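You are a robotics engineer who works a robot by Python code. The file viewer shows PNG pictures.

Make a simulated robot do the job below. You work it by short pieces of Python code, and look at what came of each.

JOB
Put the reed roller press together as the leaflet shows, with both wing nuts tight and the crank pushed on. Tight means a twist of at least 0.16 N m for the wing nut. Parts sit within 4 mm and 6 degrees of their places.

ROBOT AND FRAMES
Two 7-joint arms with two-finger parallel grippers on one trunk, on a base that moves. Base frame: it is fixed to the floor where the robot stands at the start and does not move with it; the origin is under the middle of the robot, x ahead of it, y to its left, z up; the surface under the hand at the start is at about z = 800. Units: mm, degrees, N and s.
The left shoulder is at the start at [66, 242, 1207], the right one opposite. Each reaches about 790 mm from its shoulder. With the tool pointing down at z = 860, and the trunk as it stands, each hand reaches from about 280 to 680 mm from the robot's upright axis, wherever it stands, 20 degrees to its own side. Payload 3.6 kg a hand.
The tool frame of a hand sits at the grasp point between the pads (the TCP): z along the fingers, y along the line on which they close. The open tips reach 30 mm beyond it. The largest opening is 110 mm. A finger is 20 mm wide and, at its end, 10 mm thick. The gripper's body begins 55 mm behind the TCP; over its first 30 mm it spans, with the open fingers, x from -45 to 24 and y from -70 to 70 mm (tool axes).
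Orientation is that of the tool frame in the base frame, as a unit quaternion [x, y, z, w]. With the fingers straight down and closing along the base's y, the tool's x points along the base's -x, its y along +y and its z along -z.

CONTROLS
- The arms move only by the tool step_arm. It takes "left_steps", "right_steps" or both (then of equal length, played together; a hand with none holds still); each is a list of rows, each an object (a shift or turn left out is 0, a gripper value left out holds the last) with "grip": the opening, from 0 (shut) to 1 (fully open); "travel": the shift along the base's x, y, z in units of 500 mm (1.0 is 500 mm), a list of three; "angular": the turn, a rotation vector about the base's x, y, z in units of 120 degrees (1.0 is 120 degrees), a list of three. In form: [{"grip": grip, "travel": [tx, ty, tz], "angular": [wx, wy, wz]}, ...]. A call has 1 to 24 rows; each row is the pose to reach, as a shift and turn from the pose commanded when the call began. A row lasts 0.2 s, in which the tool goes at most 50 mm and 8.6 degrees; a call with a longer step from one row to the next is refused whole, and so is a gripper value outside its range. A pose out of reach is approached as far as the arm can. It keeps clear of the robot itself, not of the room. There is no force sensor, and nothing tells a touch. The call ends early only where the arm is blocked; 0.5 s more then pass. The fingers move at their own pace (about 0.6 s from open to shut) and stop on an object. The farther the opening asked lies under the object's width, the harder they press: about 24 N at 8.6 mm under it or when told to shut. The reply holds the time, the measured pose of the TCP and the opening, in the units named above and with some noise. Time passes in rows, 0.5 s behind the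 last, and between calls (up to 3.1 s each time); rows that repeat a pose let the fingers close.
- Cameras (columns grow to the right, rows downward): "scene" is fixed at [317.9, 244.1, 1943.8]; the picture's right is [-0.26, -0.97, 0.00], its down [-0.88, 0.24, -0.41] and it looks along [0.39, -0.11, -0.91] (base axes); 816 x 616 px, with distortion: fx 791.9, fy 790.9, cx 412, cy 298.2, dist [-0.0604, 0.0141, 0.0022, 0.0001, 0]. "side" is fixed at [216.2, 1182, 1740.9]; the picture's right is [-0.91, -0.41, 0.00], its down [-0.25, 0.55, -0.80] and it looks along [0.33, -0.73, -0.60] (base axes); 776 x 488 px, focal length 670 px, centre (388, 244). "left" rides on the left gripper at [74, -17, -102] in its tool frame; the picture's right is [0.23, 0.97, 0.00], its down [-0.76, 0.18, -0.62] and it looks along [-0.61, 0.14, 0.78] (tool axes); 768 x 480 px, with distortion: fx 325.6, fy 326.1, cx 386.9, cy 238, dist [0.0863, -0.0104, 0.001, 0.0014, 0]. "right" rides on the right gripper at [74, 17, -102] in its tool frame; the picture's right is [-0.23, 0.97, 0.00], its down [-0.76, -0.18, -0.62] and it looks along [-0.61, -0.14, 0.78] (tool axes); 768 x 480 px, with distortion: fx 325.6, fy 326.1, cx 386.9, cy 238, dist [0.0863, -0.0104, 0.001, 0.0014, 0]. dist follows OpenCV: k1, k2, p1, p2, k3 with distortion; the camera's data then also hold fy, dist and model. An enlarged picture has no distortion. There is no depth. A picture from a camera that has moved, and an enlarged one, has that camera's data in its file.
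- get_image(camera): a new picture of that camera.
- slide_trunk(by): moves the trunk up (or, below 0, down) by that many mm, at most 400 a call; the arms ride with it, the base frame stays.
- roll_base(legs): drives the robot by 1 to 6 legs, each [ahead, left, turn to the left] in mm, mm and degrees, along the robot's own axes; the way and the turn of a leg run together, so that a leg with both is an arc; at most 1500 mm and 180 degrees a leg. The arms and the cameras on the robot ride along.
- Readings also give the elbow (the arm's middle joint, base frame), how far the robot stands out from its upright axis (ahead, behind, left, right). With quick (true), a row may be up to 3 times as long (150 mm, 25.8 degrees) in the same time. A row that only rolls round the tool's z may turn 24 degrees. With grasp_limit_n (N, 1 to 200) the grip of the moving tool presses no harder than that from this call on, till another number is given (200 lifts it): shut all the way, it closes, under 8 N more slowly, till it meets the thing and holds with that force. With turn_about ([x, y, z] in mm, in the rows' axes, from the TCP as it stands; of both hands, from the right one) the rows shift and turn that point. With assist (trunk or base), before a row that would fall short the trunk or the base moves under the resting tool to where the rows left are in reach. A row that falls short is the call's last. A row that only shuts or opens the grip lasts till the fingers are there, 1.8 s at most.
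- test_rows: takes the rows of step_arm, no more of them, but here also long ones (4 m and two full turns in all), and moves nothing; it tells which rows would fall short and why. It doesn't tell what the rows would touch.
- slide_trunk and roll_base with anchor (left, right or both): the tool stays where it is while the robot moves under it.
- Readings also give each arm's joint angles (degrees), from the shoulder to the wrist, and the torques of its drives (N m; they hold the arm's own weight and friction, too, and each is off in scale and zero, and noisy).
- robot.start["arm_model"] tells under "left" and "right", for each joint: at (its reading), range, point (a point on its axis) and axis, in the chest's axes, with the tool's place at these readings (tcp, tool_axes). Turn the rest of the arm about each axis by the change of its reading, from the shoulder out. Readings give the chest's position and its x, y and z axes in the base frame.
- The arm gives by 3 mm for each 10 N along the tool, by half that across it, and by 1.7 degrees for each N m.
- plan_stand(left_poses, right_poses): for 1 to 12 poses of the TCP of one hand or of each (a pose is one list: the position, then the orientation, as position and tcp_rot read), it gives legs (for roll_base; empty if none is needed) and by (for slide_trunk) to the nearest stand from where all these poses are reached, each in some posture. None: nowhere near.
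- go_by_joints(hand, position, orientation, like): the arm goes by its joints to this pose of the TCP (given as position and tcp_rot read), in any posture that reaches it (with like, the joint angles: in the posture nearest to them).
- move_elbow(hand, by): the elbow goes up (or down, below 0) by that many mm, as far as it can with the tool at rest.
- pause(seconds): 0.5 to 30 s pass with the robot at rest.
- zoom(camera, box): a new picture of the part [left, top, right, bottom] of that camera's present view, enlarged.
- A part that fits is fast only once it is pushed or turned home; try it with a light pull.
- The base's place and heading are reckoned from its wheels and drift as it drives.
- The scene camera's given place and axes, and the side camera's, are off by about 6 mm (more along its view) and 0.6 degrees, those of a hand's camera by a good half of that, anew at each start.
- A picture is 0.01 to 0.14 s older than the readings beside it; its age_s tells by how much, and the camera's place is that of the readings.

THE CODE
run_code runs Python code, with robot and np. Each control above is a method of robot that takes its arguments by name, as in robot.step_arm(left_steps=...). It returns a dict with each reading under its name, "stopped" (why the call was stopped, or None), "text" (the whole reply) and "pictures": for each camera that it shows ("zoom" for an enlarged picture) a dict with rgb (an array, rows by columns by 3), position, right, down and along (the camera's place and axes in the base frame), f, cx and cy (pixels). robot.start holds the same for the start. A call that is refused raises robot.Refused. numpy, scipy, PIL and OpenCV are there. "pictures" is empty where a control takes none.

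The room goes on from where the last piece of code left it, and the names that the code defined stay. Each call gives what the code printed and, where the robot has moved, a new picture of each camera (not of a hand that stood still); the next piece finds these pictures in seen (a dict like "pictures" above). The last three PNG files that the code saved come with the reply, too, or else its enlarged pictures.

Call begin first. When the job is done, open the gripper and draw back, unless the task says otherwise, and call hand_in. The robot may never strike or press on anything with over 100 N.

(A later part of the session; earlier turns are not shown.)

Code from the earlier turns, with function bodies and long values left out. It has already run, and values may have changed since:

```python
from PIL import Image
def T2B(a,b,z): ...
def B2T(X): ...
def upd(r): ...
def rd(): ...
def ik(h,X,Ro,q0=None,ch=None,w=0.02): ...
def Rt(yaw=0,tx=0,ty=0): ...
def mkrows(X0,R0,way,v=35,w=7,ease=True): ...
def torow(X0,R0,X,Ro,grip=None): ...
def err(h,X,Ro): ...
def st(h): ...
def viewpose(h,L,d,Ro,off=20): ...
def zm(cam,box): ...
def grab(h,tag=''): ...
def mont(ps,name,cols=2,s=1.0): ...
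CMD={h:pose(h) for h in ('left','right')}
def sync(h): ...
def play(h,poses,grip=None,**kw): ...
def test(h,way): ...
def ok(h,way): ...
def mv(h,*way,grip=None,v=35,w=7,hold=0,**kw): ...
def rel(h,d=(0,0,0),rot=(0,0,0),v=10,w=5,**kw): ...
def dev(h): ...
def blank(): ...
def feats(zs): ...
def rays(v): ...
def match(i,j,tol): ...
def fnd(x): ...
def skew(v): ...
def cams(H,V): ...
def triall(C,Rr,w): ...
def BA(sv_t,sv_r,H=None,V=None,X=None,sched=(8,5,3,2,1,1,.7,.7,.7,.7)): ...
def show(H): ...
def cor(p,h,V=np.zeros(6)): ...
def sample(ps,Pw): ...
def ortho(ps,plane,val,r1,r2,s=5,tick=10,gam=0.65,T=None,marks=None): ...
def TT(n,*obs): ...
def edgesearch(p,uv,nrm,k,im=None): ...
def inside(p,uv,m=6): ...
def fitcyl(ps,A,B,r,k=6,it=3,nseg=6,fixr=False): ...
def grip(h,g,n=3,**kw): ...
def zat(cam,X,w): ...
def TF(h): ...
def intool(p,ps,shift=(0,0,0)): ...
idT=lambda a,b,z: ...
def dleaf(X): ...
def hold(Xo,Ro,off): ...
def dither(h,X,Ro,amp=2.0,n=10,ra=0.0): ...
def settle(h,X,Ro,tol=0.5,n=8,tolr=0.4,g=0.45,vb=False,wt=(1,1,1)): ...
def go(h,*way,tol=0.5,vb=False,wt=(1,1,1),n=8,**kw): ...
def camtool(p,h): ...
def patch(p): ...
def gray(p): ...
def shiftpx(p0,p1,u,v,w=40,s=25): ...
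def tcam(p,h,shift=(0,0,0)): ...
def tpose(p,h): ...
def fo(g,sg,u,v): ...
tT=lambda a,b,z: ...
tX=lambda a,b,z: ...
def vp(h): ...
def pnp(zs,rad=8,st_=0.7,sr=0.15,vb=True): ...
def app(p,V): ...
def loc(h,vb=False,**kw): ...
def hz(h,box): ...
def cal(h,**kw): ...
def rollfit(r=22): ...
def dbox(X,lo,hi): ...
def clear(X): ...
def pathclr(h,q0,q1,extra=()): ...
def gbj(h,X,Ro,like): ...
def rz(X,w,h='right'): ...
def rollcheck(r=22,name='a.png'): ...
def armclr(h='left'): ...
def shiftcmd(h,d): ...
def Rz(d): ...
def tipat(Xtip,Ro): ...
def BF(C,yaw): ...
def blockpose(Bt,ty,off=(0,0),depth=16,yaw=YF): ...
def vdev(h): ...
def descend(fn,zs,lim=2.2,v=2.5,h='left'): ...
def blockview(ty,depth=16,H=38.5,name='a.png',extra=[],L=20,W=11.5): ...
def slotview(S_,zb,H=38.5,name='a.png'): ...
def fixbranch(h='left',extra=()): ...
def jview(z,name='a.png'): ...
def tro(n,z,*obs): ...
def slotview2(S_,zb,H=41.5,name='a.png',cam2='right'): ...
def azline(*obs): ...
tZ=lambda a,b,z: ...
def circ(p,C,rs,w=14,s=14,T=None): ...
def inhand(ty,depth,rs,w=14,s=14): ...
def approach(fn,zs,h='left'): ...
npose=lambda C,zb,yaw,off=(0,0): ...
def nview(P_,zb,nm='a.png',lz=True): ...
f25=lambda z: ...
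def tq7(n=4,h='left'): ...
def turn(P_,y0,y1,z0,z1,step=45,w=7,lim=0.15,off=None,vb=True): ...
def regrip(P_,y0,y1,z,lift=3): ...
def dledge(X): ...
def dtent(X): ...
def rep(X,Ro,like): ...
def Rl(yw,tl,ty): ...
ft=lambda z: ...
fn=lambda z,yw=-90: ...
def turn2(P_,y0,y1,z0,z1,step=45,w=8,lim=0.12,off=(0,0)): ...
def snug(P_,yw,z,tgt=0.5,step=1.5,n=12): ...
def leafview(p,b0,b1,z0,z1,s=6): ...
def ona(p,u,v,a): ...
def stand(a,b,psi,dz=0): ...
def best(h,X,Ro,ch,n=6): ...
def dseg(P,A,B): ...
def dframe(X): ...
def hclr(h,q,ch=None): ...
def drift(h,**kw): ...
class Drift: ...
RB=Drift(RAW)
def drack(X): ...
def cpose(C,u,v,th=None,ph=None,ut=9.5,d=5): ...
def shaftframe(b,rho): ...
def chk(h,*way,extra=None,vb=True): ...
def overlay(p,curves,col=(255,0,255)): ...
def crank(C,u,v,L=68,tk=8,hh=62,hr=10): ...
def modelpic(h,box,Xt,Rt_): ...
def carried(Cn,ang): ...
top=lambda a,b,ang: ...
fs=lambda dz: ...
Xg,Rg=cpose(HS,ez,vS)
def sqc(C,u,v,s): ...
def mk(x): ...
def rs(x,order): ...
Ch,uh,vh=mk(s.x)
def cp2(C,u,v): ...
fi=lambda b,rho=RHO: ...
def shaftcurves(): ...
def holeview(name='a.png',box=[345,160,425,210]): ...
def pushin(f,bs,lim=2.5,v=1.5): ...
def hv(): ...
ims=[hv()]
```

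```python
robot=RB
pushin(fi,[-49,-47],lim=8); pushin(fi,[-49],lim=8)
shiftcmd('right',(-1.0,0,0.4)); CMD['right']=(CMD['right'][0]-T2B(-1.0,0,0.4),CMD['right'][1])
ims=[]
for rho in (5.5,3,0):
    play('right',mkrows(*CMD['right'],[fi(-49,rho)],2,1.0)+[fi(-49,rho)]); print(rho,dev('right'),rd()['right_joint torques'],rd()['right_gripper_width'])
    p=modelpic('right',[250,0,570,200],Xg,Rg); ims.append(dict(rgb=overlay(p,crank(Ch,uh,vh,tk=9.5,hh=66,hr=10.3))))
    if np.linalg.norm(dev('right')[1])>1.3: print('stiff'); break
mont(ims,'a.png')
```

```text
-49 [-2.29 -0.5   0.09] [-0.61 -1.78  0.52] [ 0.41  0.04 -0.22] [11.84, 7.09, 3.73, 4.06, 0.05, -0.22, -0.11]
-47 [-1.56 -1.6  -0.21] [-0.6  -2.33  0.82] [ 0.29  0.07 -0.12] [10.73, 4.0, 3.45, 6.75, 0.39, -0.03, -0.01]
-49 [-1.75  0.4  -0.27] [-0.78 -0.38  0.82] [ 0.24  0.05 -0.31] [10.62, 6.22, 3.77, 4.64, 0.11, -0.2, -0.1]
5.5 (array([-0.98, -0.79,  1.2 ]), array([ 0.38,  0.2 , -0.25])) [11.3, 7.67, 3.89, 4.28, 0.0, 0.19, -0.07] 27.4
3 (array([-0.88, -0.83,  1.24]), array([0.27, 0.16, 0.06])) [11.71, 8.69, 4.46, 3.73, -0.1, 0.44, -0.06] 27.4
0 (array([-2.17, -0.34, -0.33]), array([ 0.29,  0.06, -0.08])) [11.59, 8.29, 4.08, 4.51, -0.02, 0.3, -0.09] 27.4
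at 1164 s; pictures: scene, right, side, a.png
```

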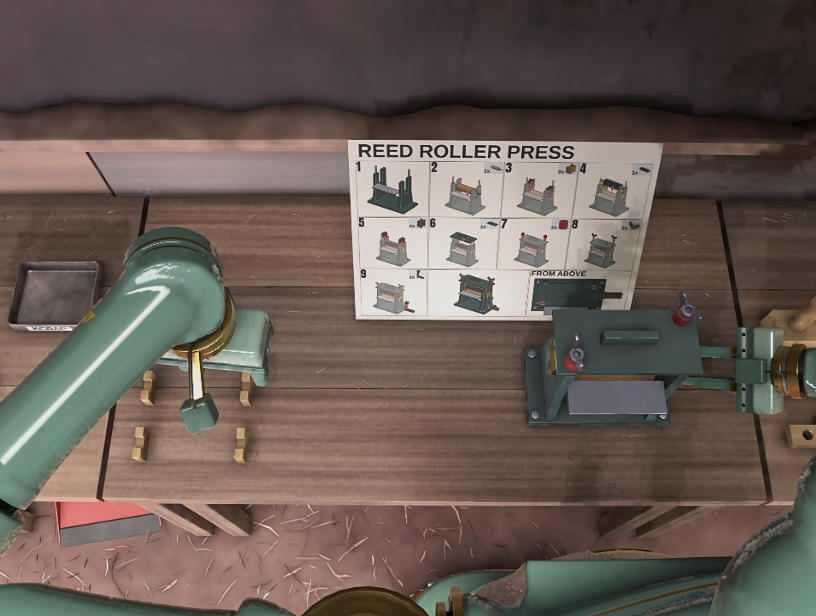

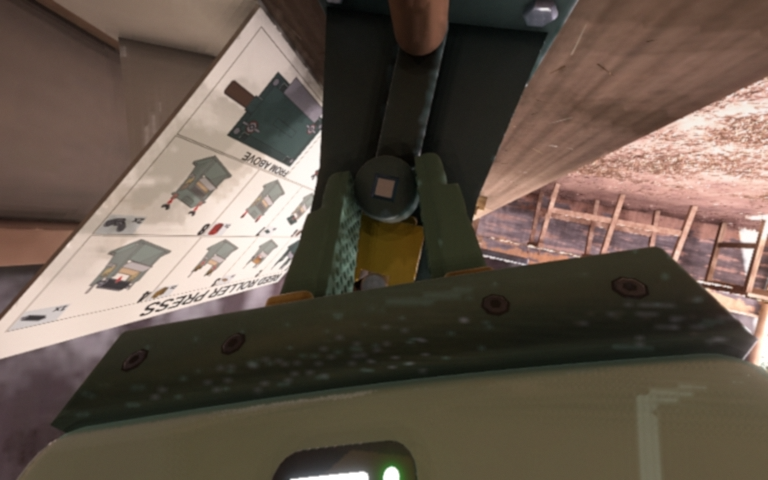

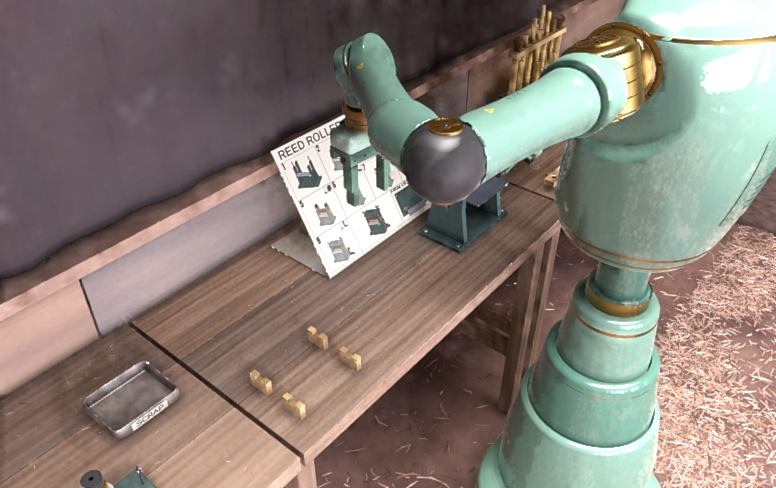

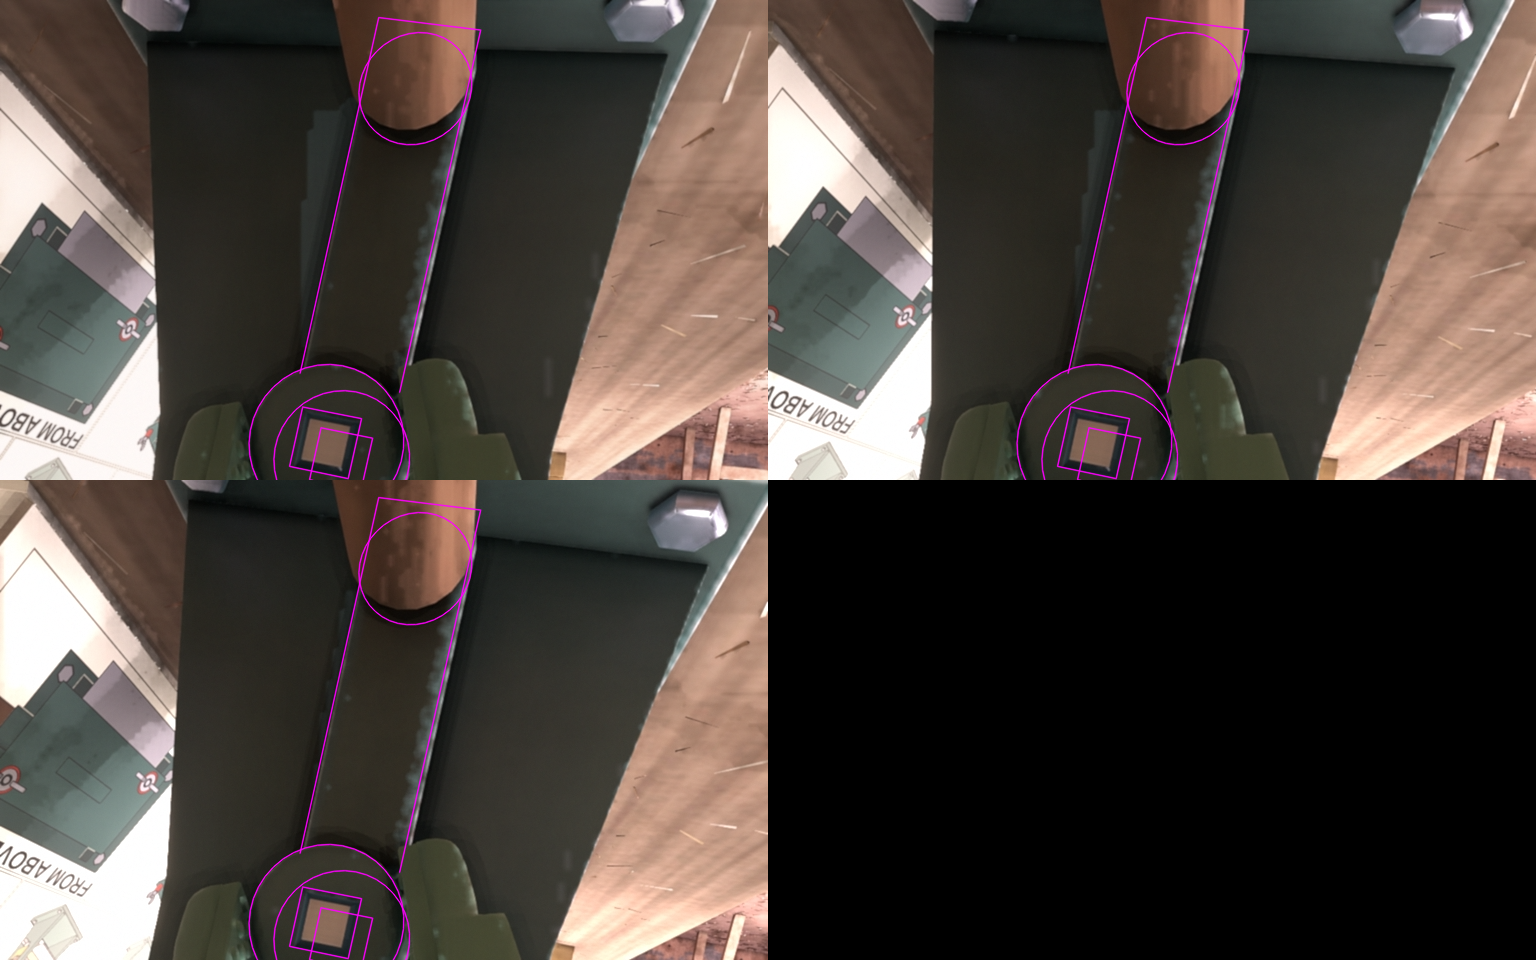

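```python
robot=RB
grip('right',32,2); grip('right',48,3)
Xr,Rr=CMD['right']; bk=-Rr.apply([0,0,1])
W=[(Xr+bk*38,Rr)]; chk('right',*W); mv('right',*W,v=8,hold=1); st('right')
X,Ro=loc('right',vb=True); p=hz('right',[230,0,550,200]); p2_=hz('right',[270,120,510,270])
Image.fromarray(ortho([p2_,p],'b',-57,(545,660),(805,975),5,10,gam=.55)).save('a.png')
W=[(Xr+bk*38+T2B(-70,0,25),Rr),(T2B(490,-110,960),Rt(10,0,-45))]
c=chk('right',*W); print(test('right',W))
```

```text
{'rack': (55, 'body'), 'frame': (57, 'body'), 'leaf': (179, 'body'), 'ledge': (246, 'body'), 'table': (101, 'cam'), 'tips': (23, '')} margin 37 err 0.0 [  26.   53.  -60.   88.  127.  -39. -103.]
right abz [ 586.71 -109.68  935.3 ] w 47.3 q [25.0, 53.1, -59.0, 88.2, 127.2, -39.7, -102.9] tq [11.79, 8.57, 4.41, 4.92, 0.15, 0.2, -0.03] elb [ 311. -374. 1191.]
loc right 38 [ 0.54 -0.5   0.77] [0.04 0.18 0.01]
{'rack': (75, 'body'), 'frame': (72, 'body'), 'leaf': (214, 'body'), 'ledge': (274, 'body'), 'table': (120, 'cam'), 'tips': (36, '')} margin 16 err 0.1 [-32.   5.  -4. 128.  21. -58.  10.]
every row is in reach
at 1168 s; pictures: scene, right, side, a.png
```

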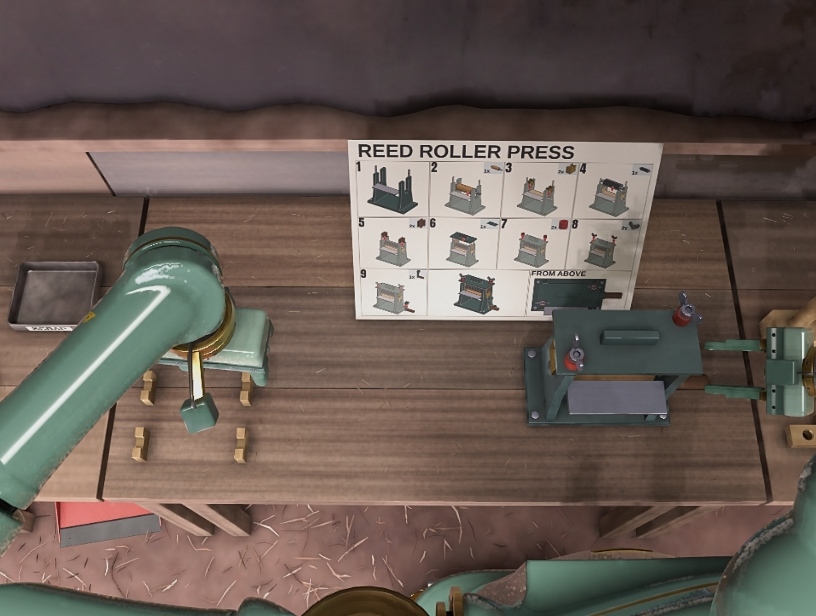

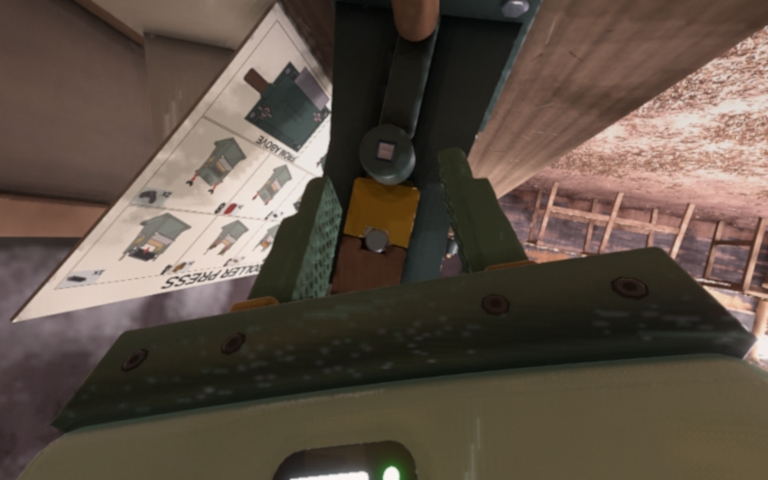

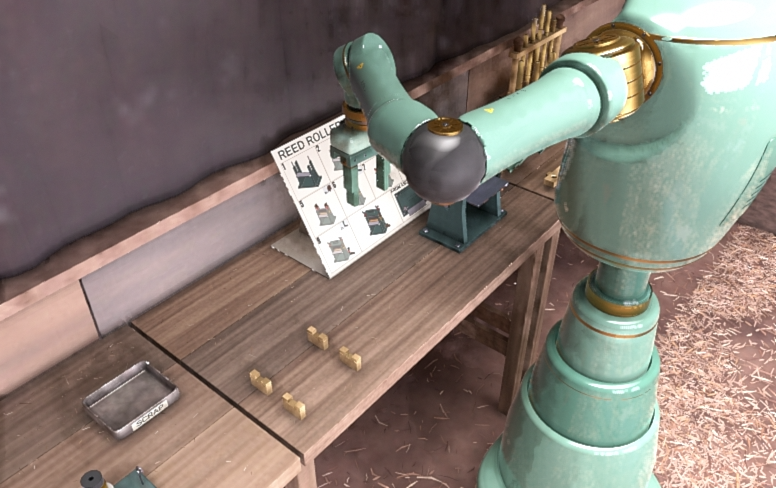

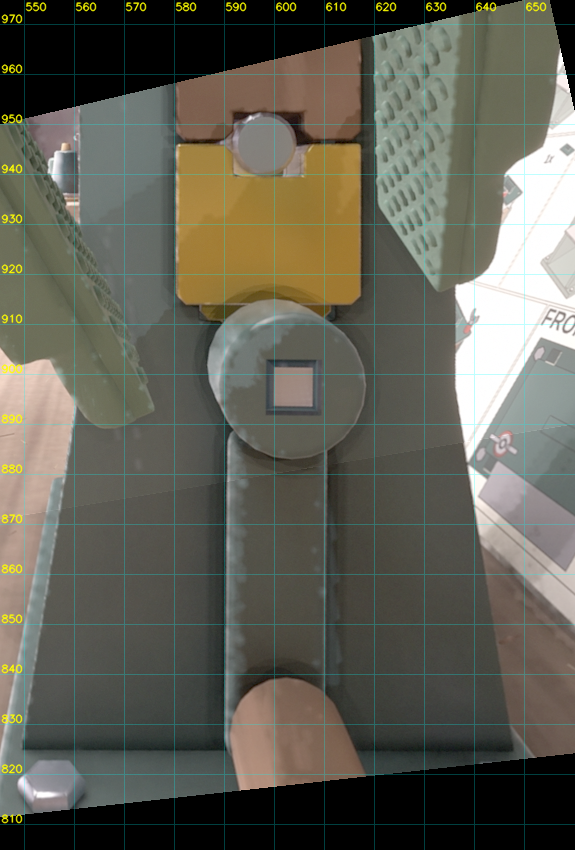

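```python
robot=RB
mv('right',W[0],v=20)
for T_ in [(T2B(480,-60,960),Rt(0,0,-30)),(T2B(485,-62,950),Rt(0,0,-22)),(T2B(485,-62,950),Rt(-10,0,-15))]:
    WW=[(T2B(490,-120,960),Rt(40,0,-35)),T_]; c=chk('right',*WW); t=test('right',WW); print(t[:160])
    if c>20 and t.startswith('every'):
        mv('right',*WW,v=20,w=6,hold=1); break
st('right'); loc('right',vb=True); p=rz(T2B(602,-55,890),200,'right'); print(B2T(p['position']))
Image.fromarray(ortho(p,'a',602.8,(-125,-20),(850,935),9,5,gam=.55)).save('a.png')
```

```text
{'rack': (109, 'cam'), 'frame': (59, 'body'), 'leaf': (264, 'body'), 'ledge': (331, 'body'), 'table': (141, 'cam'), 'tips': (36, '')} margin 15 err 0.0 [-17.  17. -28. 128.  17. -94.  61.]
every row is in reach
right abz [478.83 -59.17 960.6 ] w 47.3 q [-12.5, 24.9, -35.6, 129.2, 19.4, -96.3, 72.6] tq [3.34, 0.73, 0.65, 7.91, -0.71, 0.33, -0.1] elb [ 171. -254. 1088.]
loc right 98 [ 0.91 -0.25  1.11] [-0.03  0.06  0.02]
[ 365.45  -41.77 1011.91]
at 1175 s; pictures: scene, right, side, a.png
```

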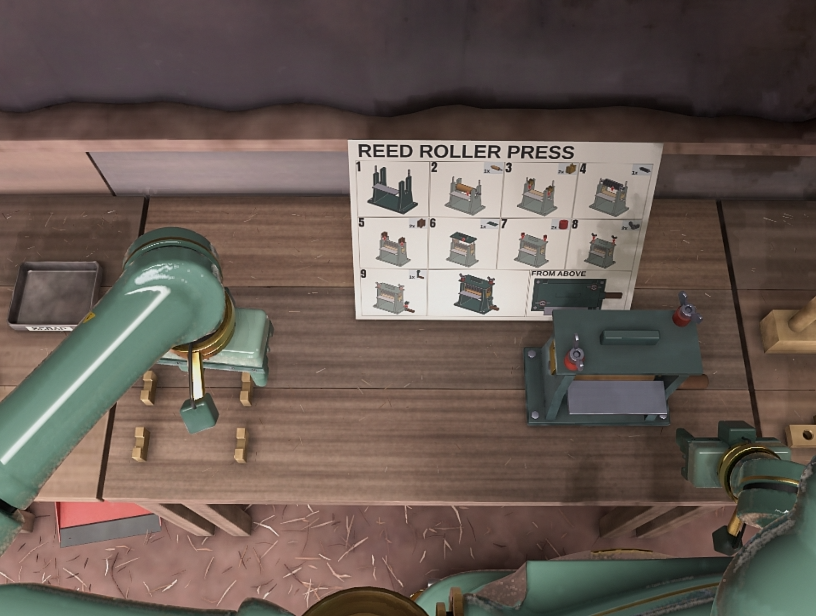

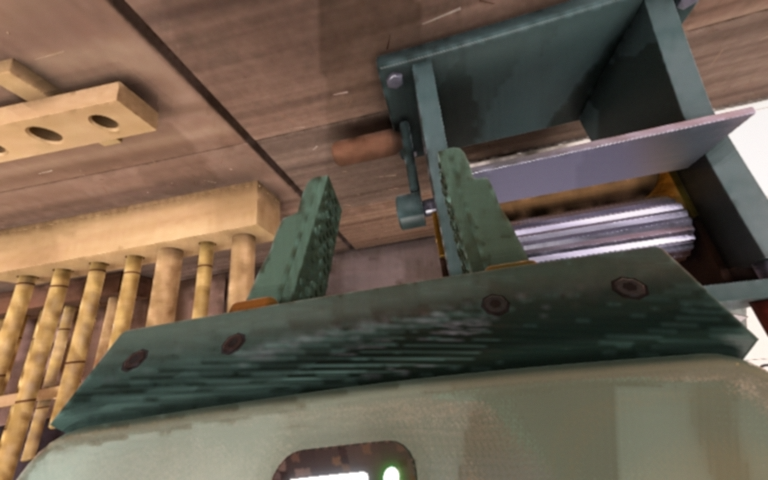

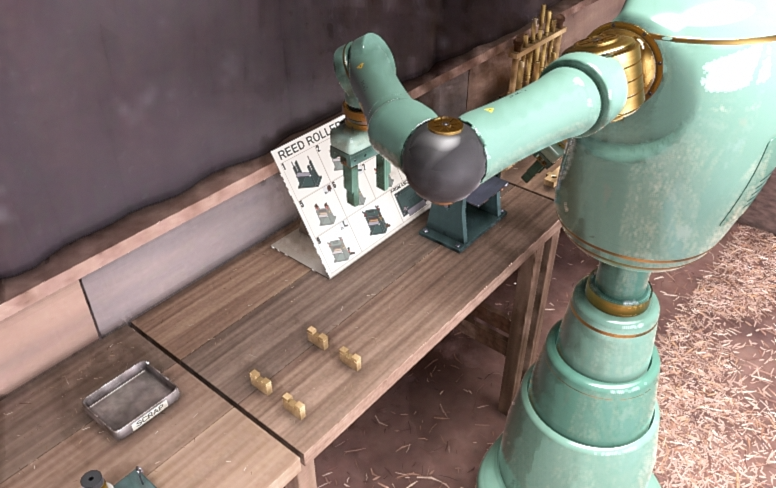

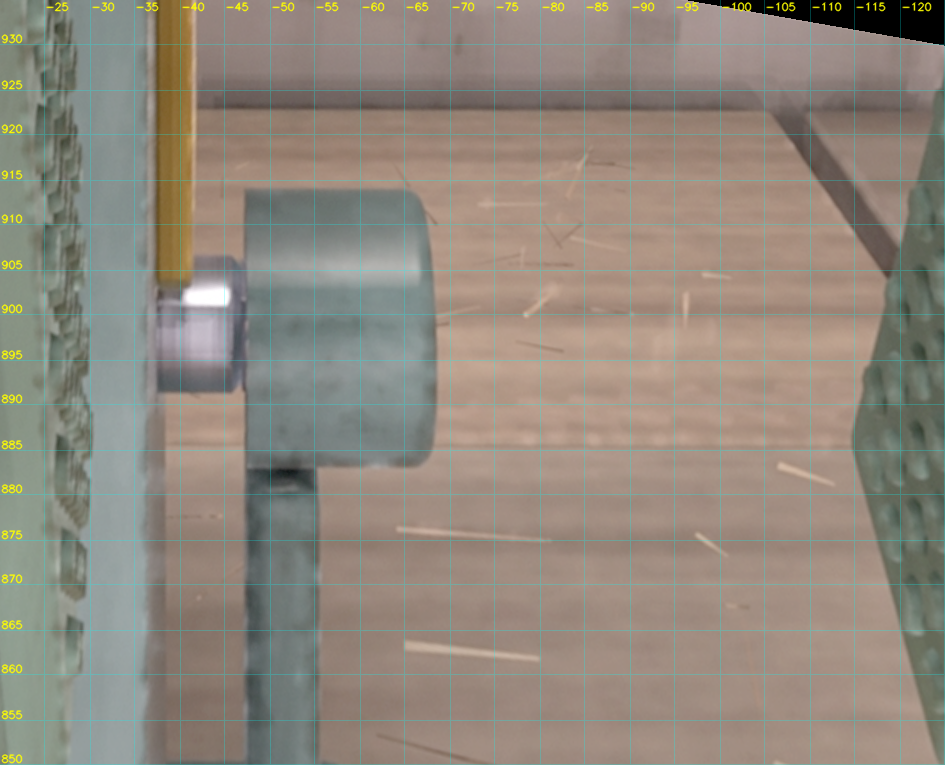

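```python
robot=RB
WW=[(T2B(470,-140,975),Rt(15,0,-25))]; c=chk('right',*WW); t=test('right',WW); print(t[:200])
if c>20 and t.startswith('every'): mv('right',*WW,v=20,hold=1)
WW=[(T2B(520,330,1060),Rt(-50,0,-30)),(T2B(500,240,1010),Rt(-58,0,-40))]; c=chk('left',*WW); t=test('left',WW); print(t[:200])
if c>40 and t.startswith('every'): mv('left',*WW,v=30,hold=1)
grip('left',110,3); loc('left',vb=True); p=rz(T2B(602,45,925),420,'left')
im=np.rot90((255*(p['rgb']/255.)**0.7).astype(np.uint8),2); Image.fromarray(np.ascontiguousarray(im)).save('a.png')
mont([zat('side',T2B(602,30,930),150),zat('scene',T2B(602,20,950),230)],'b.png'); st('left'); st('right')
```

```text
{'rack': (185, 'body'), 'frame': (65, 'body'), 'leaf': (304, 'body'), 'ledge': (403, 'body'), 'table': (195, 'cam'), 'tips': (42, '')} margin 10 err 0.0 [-14.  48. -26. 134.  42. -85.  58.]
every row is in reach
{'rack': (504, 'body'), 'frame': (119, 'body'), 'leaf': (269, 'body'), 'ledge': (344, 'body'), 'table': (217, 'cam'), 'tips': (87, '')} margin 8 err 0.0 [ 40.  60. -84. 130.  42. -46.  35.]
every row is in reach
loc left 199 [ 0.37 -0.02  0.48] [-0.09  0.06  0.11]
left abz [ 500.75  240.96 1008.9 ] w 109.4 q [40.5, 60.0, -83.9, 129.1, 41.8, -45.6, 35.6] tq [8.36, 4.66, 3.81, 3.06, -0.02, 0.44, -0.25] elb [ 334.  600. 1240.]
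right abz [ 468.87 -140.87  975.7 ] w 47.3 q [-14.6, 48.7, -26.7, 134.1, 41.2, -83.5, 58.8] tq [3.34, 7.48, 2.68, 7.25, -0.5, 0.31, -0.05] elb [ 183. -361. 1163.]
at 1183 s; pictures: scene, right, left, side, a.png, b.png
```

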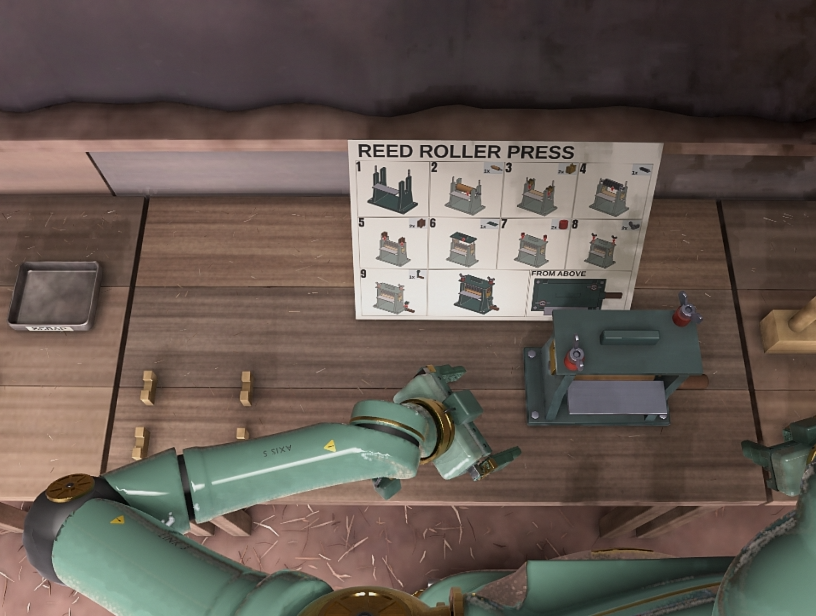

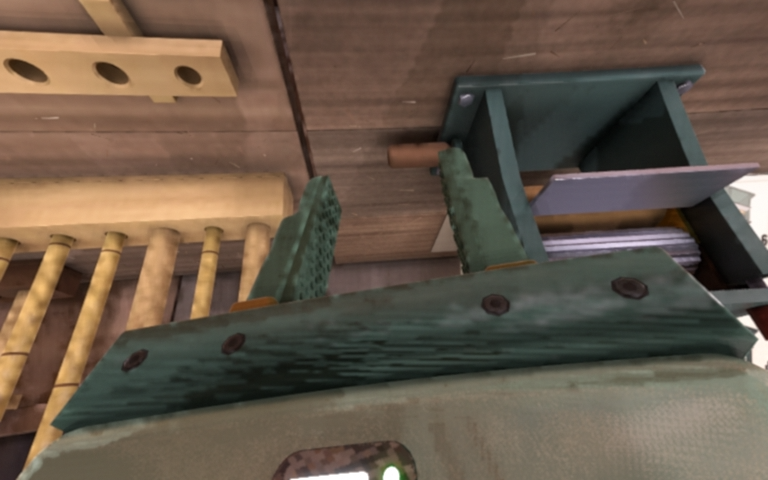

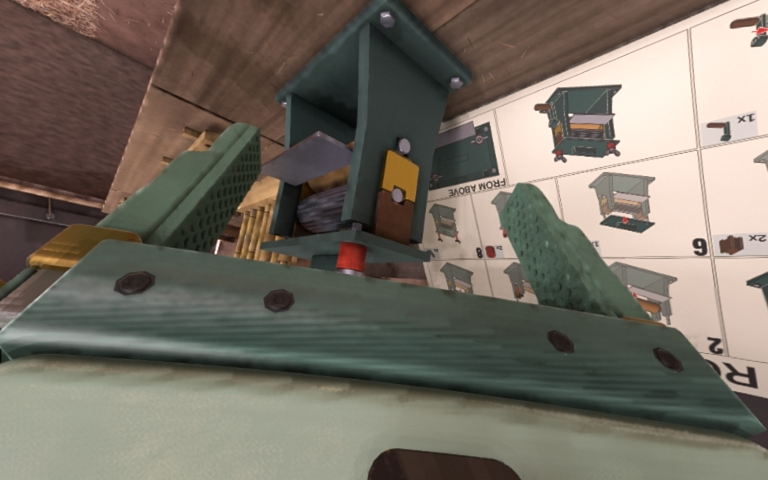

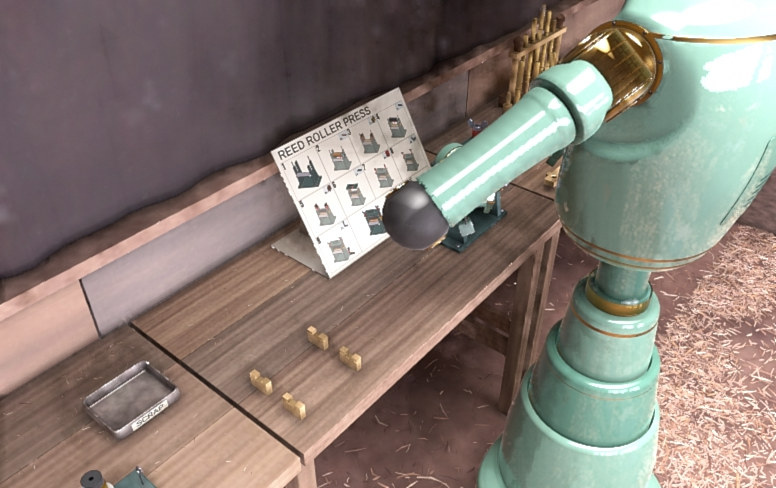

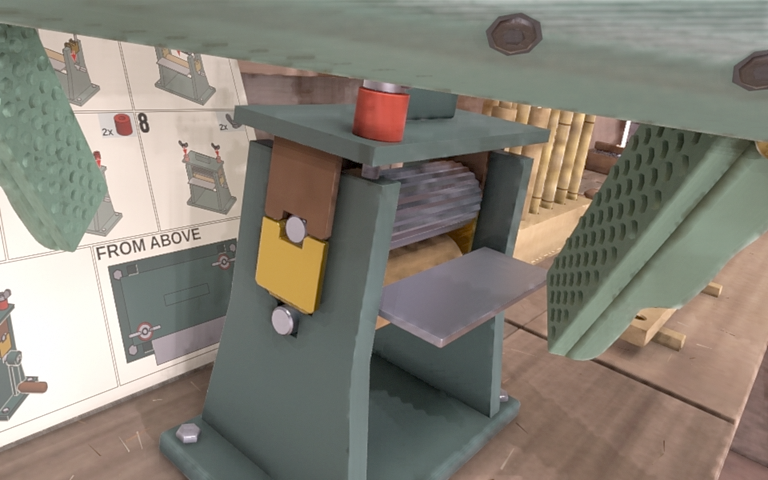

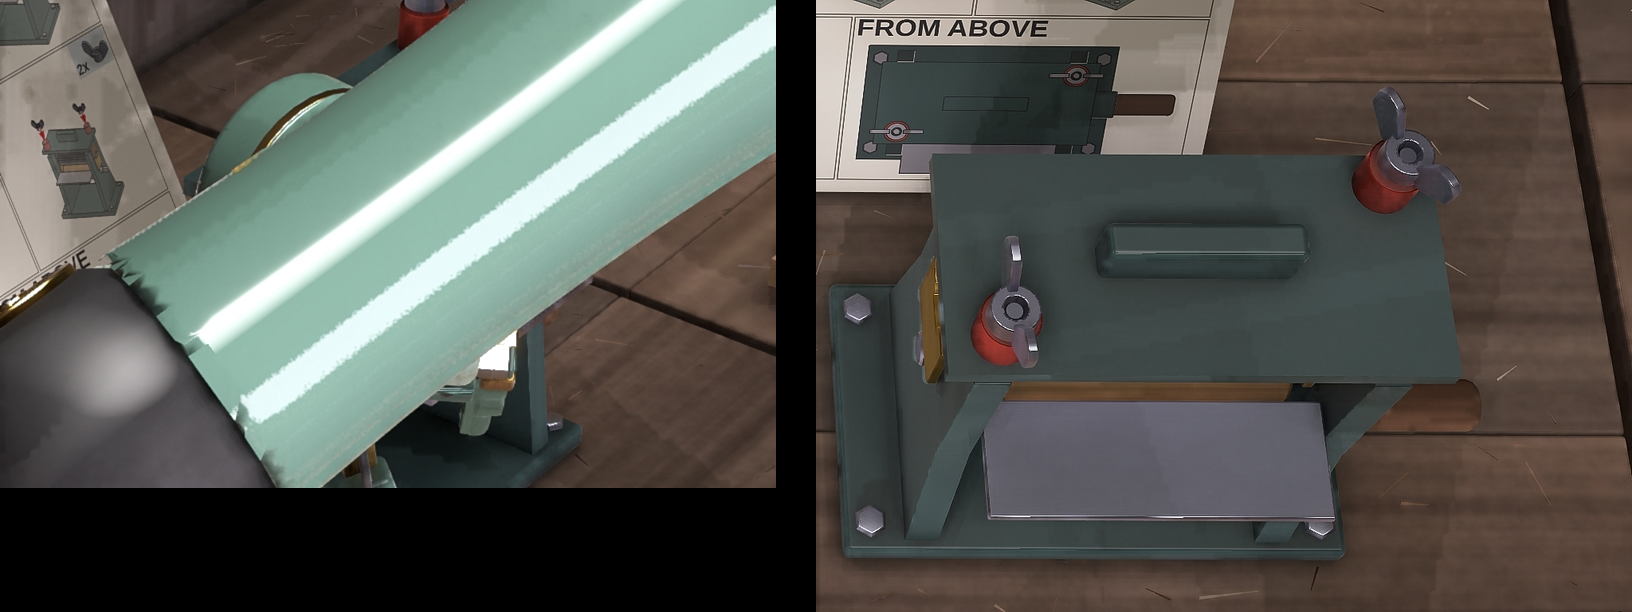

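```python
robot=RB
WW=[(T2B(520,340,1070),Rt(-50,0,-28)),(T2B(540,480,1130),Rt(-20,0,-5))]; c=chk('left',*WW); t=test('left',WW); print(t[:200])
if c>40 and t.startswith('every'): mv('left',*WW,v=30,hold=1)
WW=[(T2B(455,-230,1040),Rt(15,0,-8))]; c=chk('right',*WW); t=test('right',WW); print(t[:200])
if c>30 and t.startswith('every'): mv('right',*WW,v=20,hold=1)
grip('right',110,3); upd(robot.pause(seconds=3)); st('left'); st('right')
mont([zat('side',T2B(602,30,930),150),zat('scene',T2B(602,20,950),230)],'b.png')
```

```text
{'rack': (524, 'body'), 'frame': (133, 'body'), 'leaf': (272, 'body'), 'ledge': (346, 'body'), 'table': (234, 'cam'), 'tips': (99, '')} margin 10 err 0.0 [ 69.  82. -77. 122. 109. -94.  49.]
every row is in reach
OFF [3.   1.03 0.2 ] [-0.08 -0.05 -0.32]
{'rack': (183, 'body'), 'frame': (114, 'body'), 'leaf': (334, 'body'), 'ledge': (403, 'body'), 'table': (230, 'body'), 'tips': (99, '')} margin 7 err 0.0 [-12.  73. -15. 137.  80. -91.  62.]
every row is in reach
left abz [ 542.86  480.78 1129.9 ] w 109.4 q [67.2, 81.5, -75.4, 122.1, 108.5, -94.5, 48.9] tq [8.89, 4.56, 5.35, -0.5, 0.1, 0.08, -0.21] elb [ 290.  650. 1357.]
right abz [ 452.76 -230.46 1040.8 ] w 109.8 q [-13.0, 74.0, -14.3, 137.0, 79.7, -90.4, 61.9] tq [5.38, 12.19, 4.21, 4.58, -0.35, 0.13, -0.05] elb [ 223. -436. 1281.]
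at 1192 s; pictures: scene, right, left, side, b.png
```

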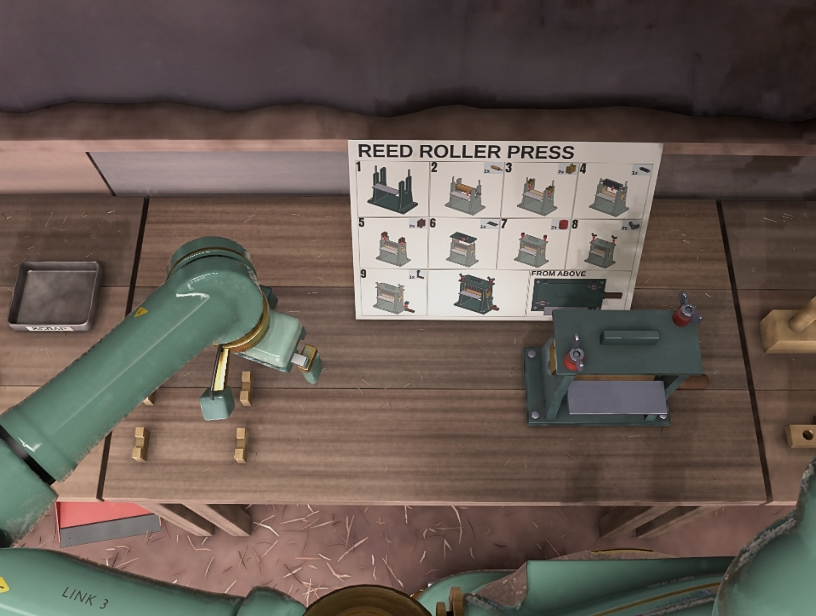

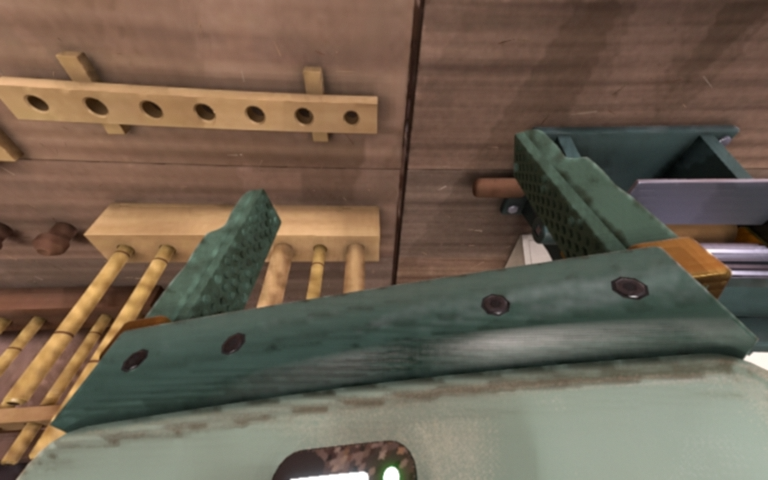

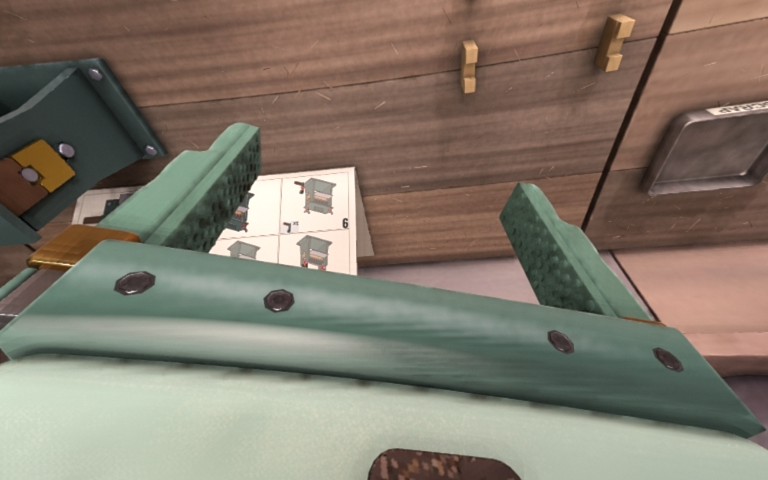

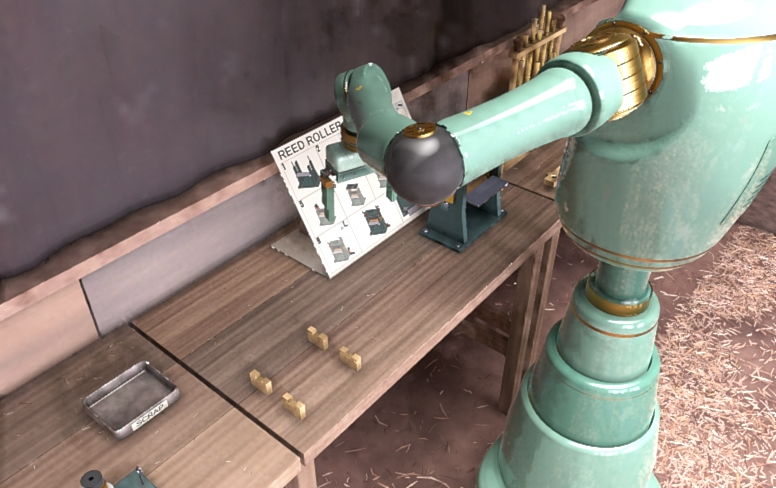

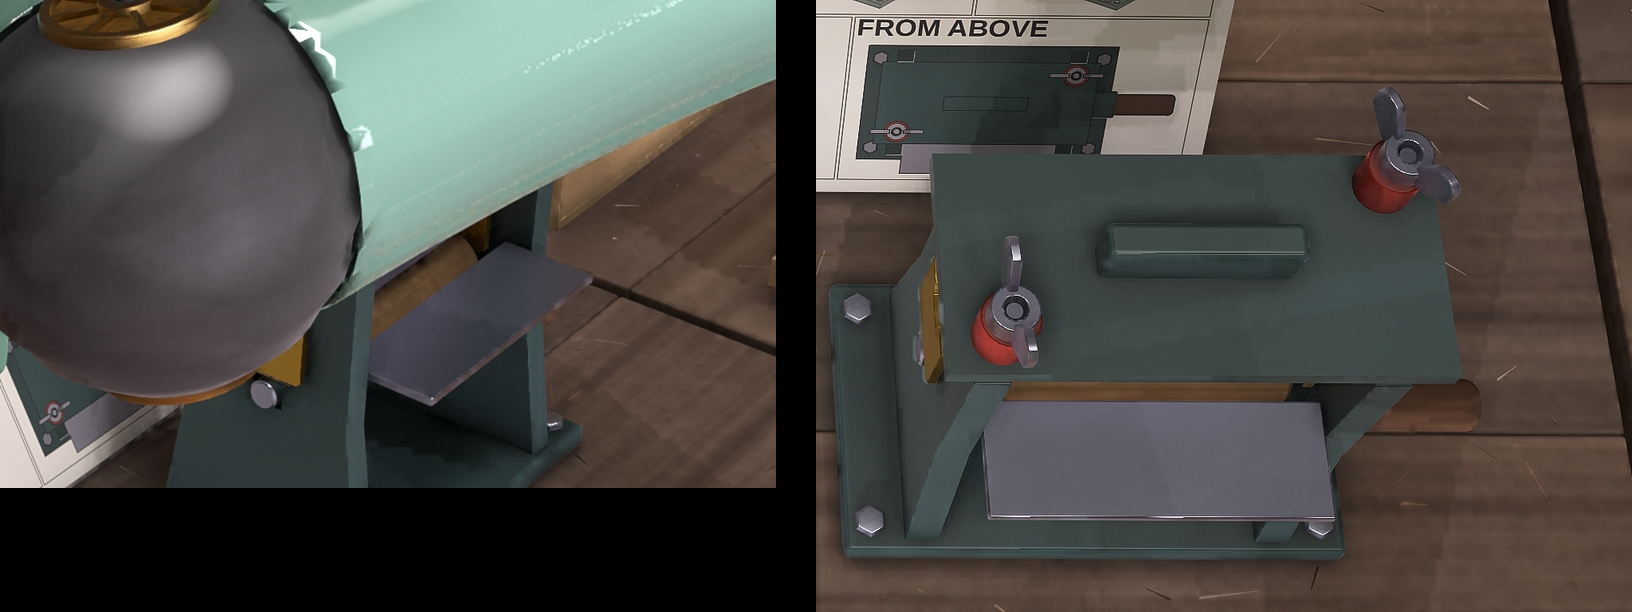

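Request:
hand_in()

```text
Handed in.
```

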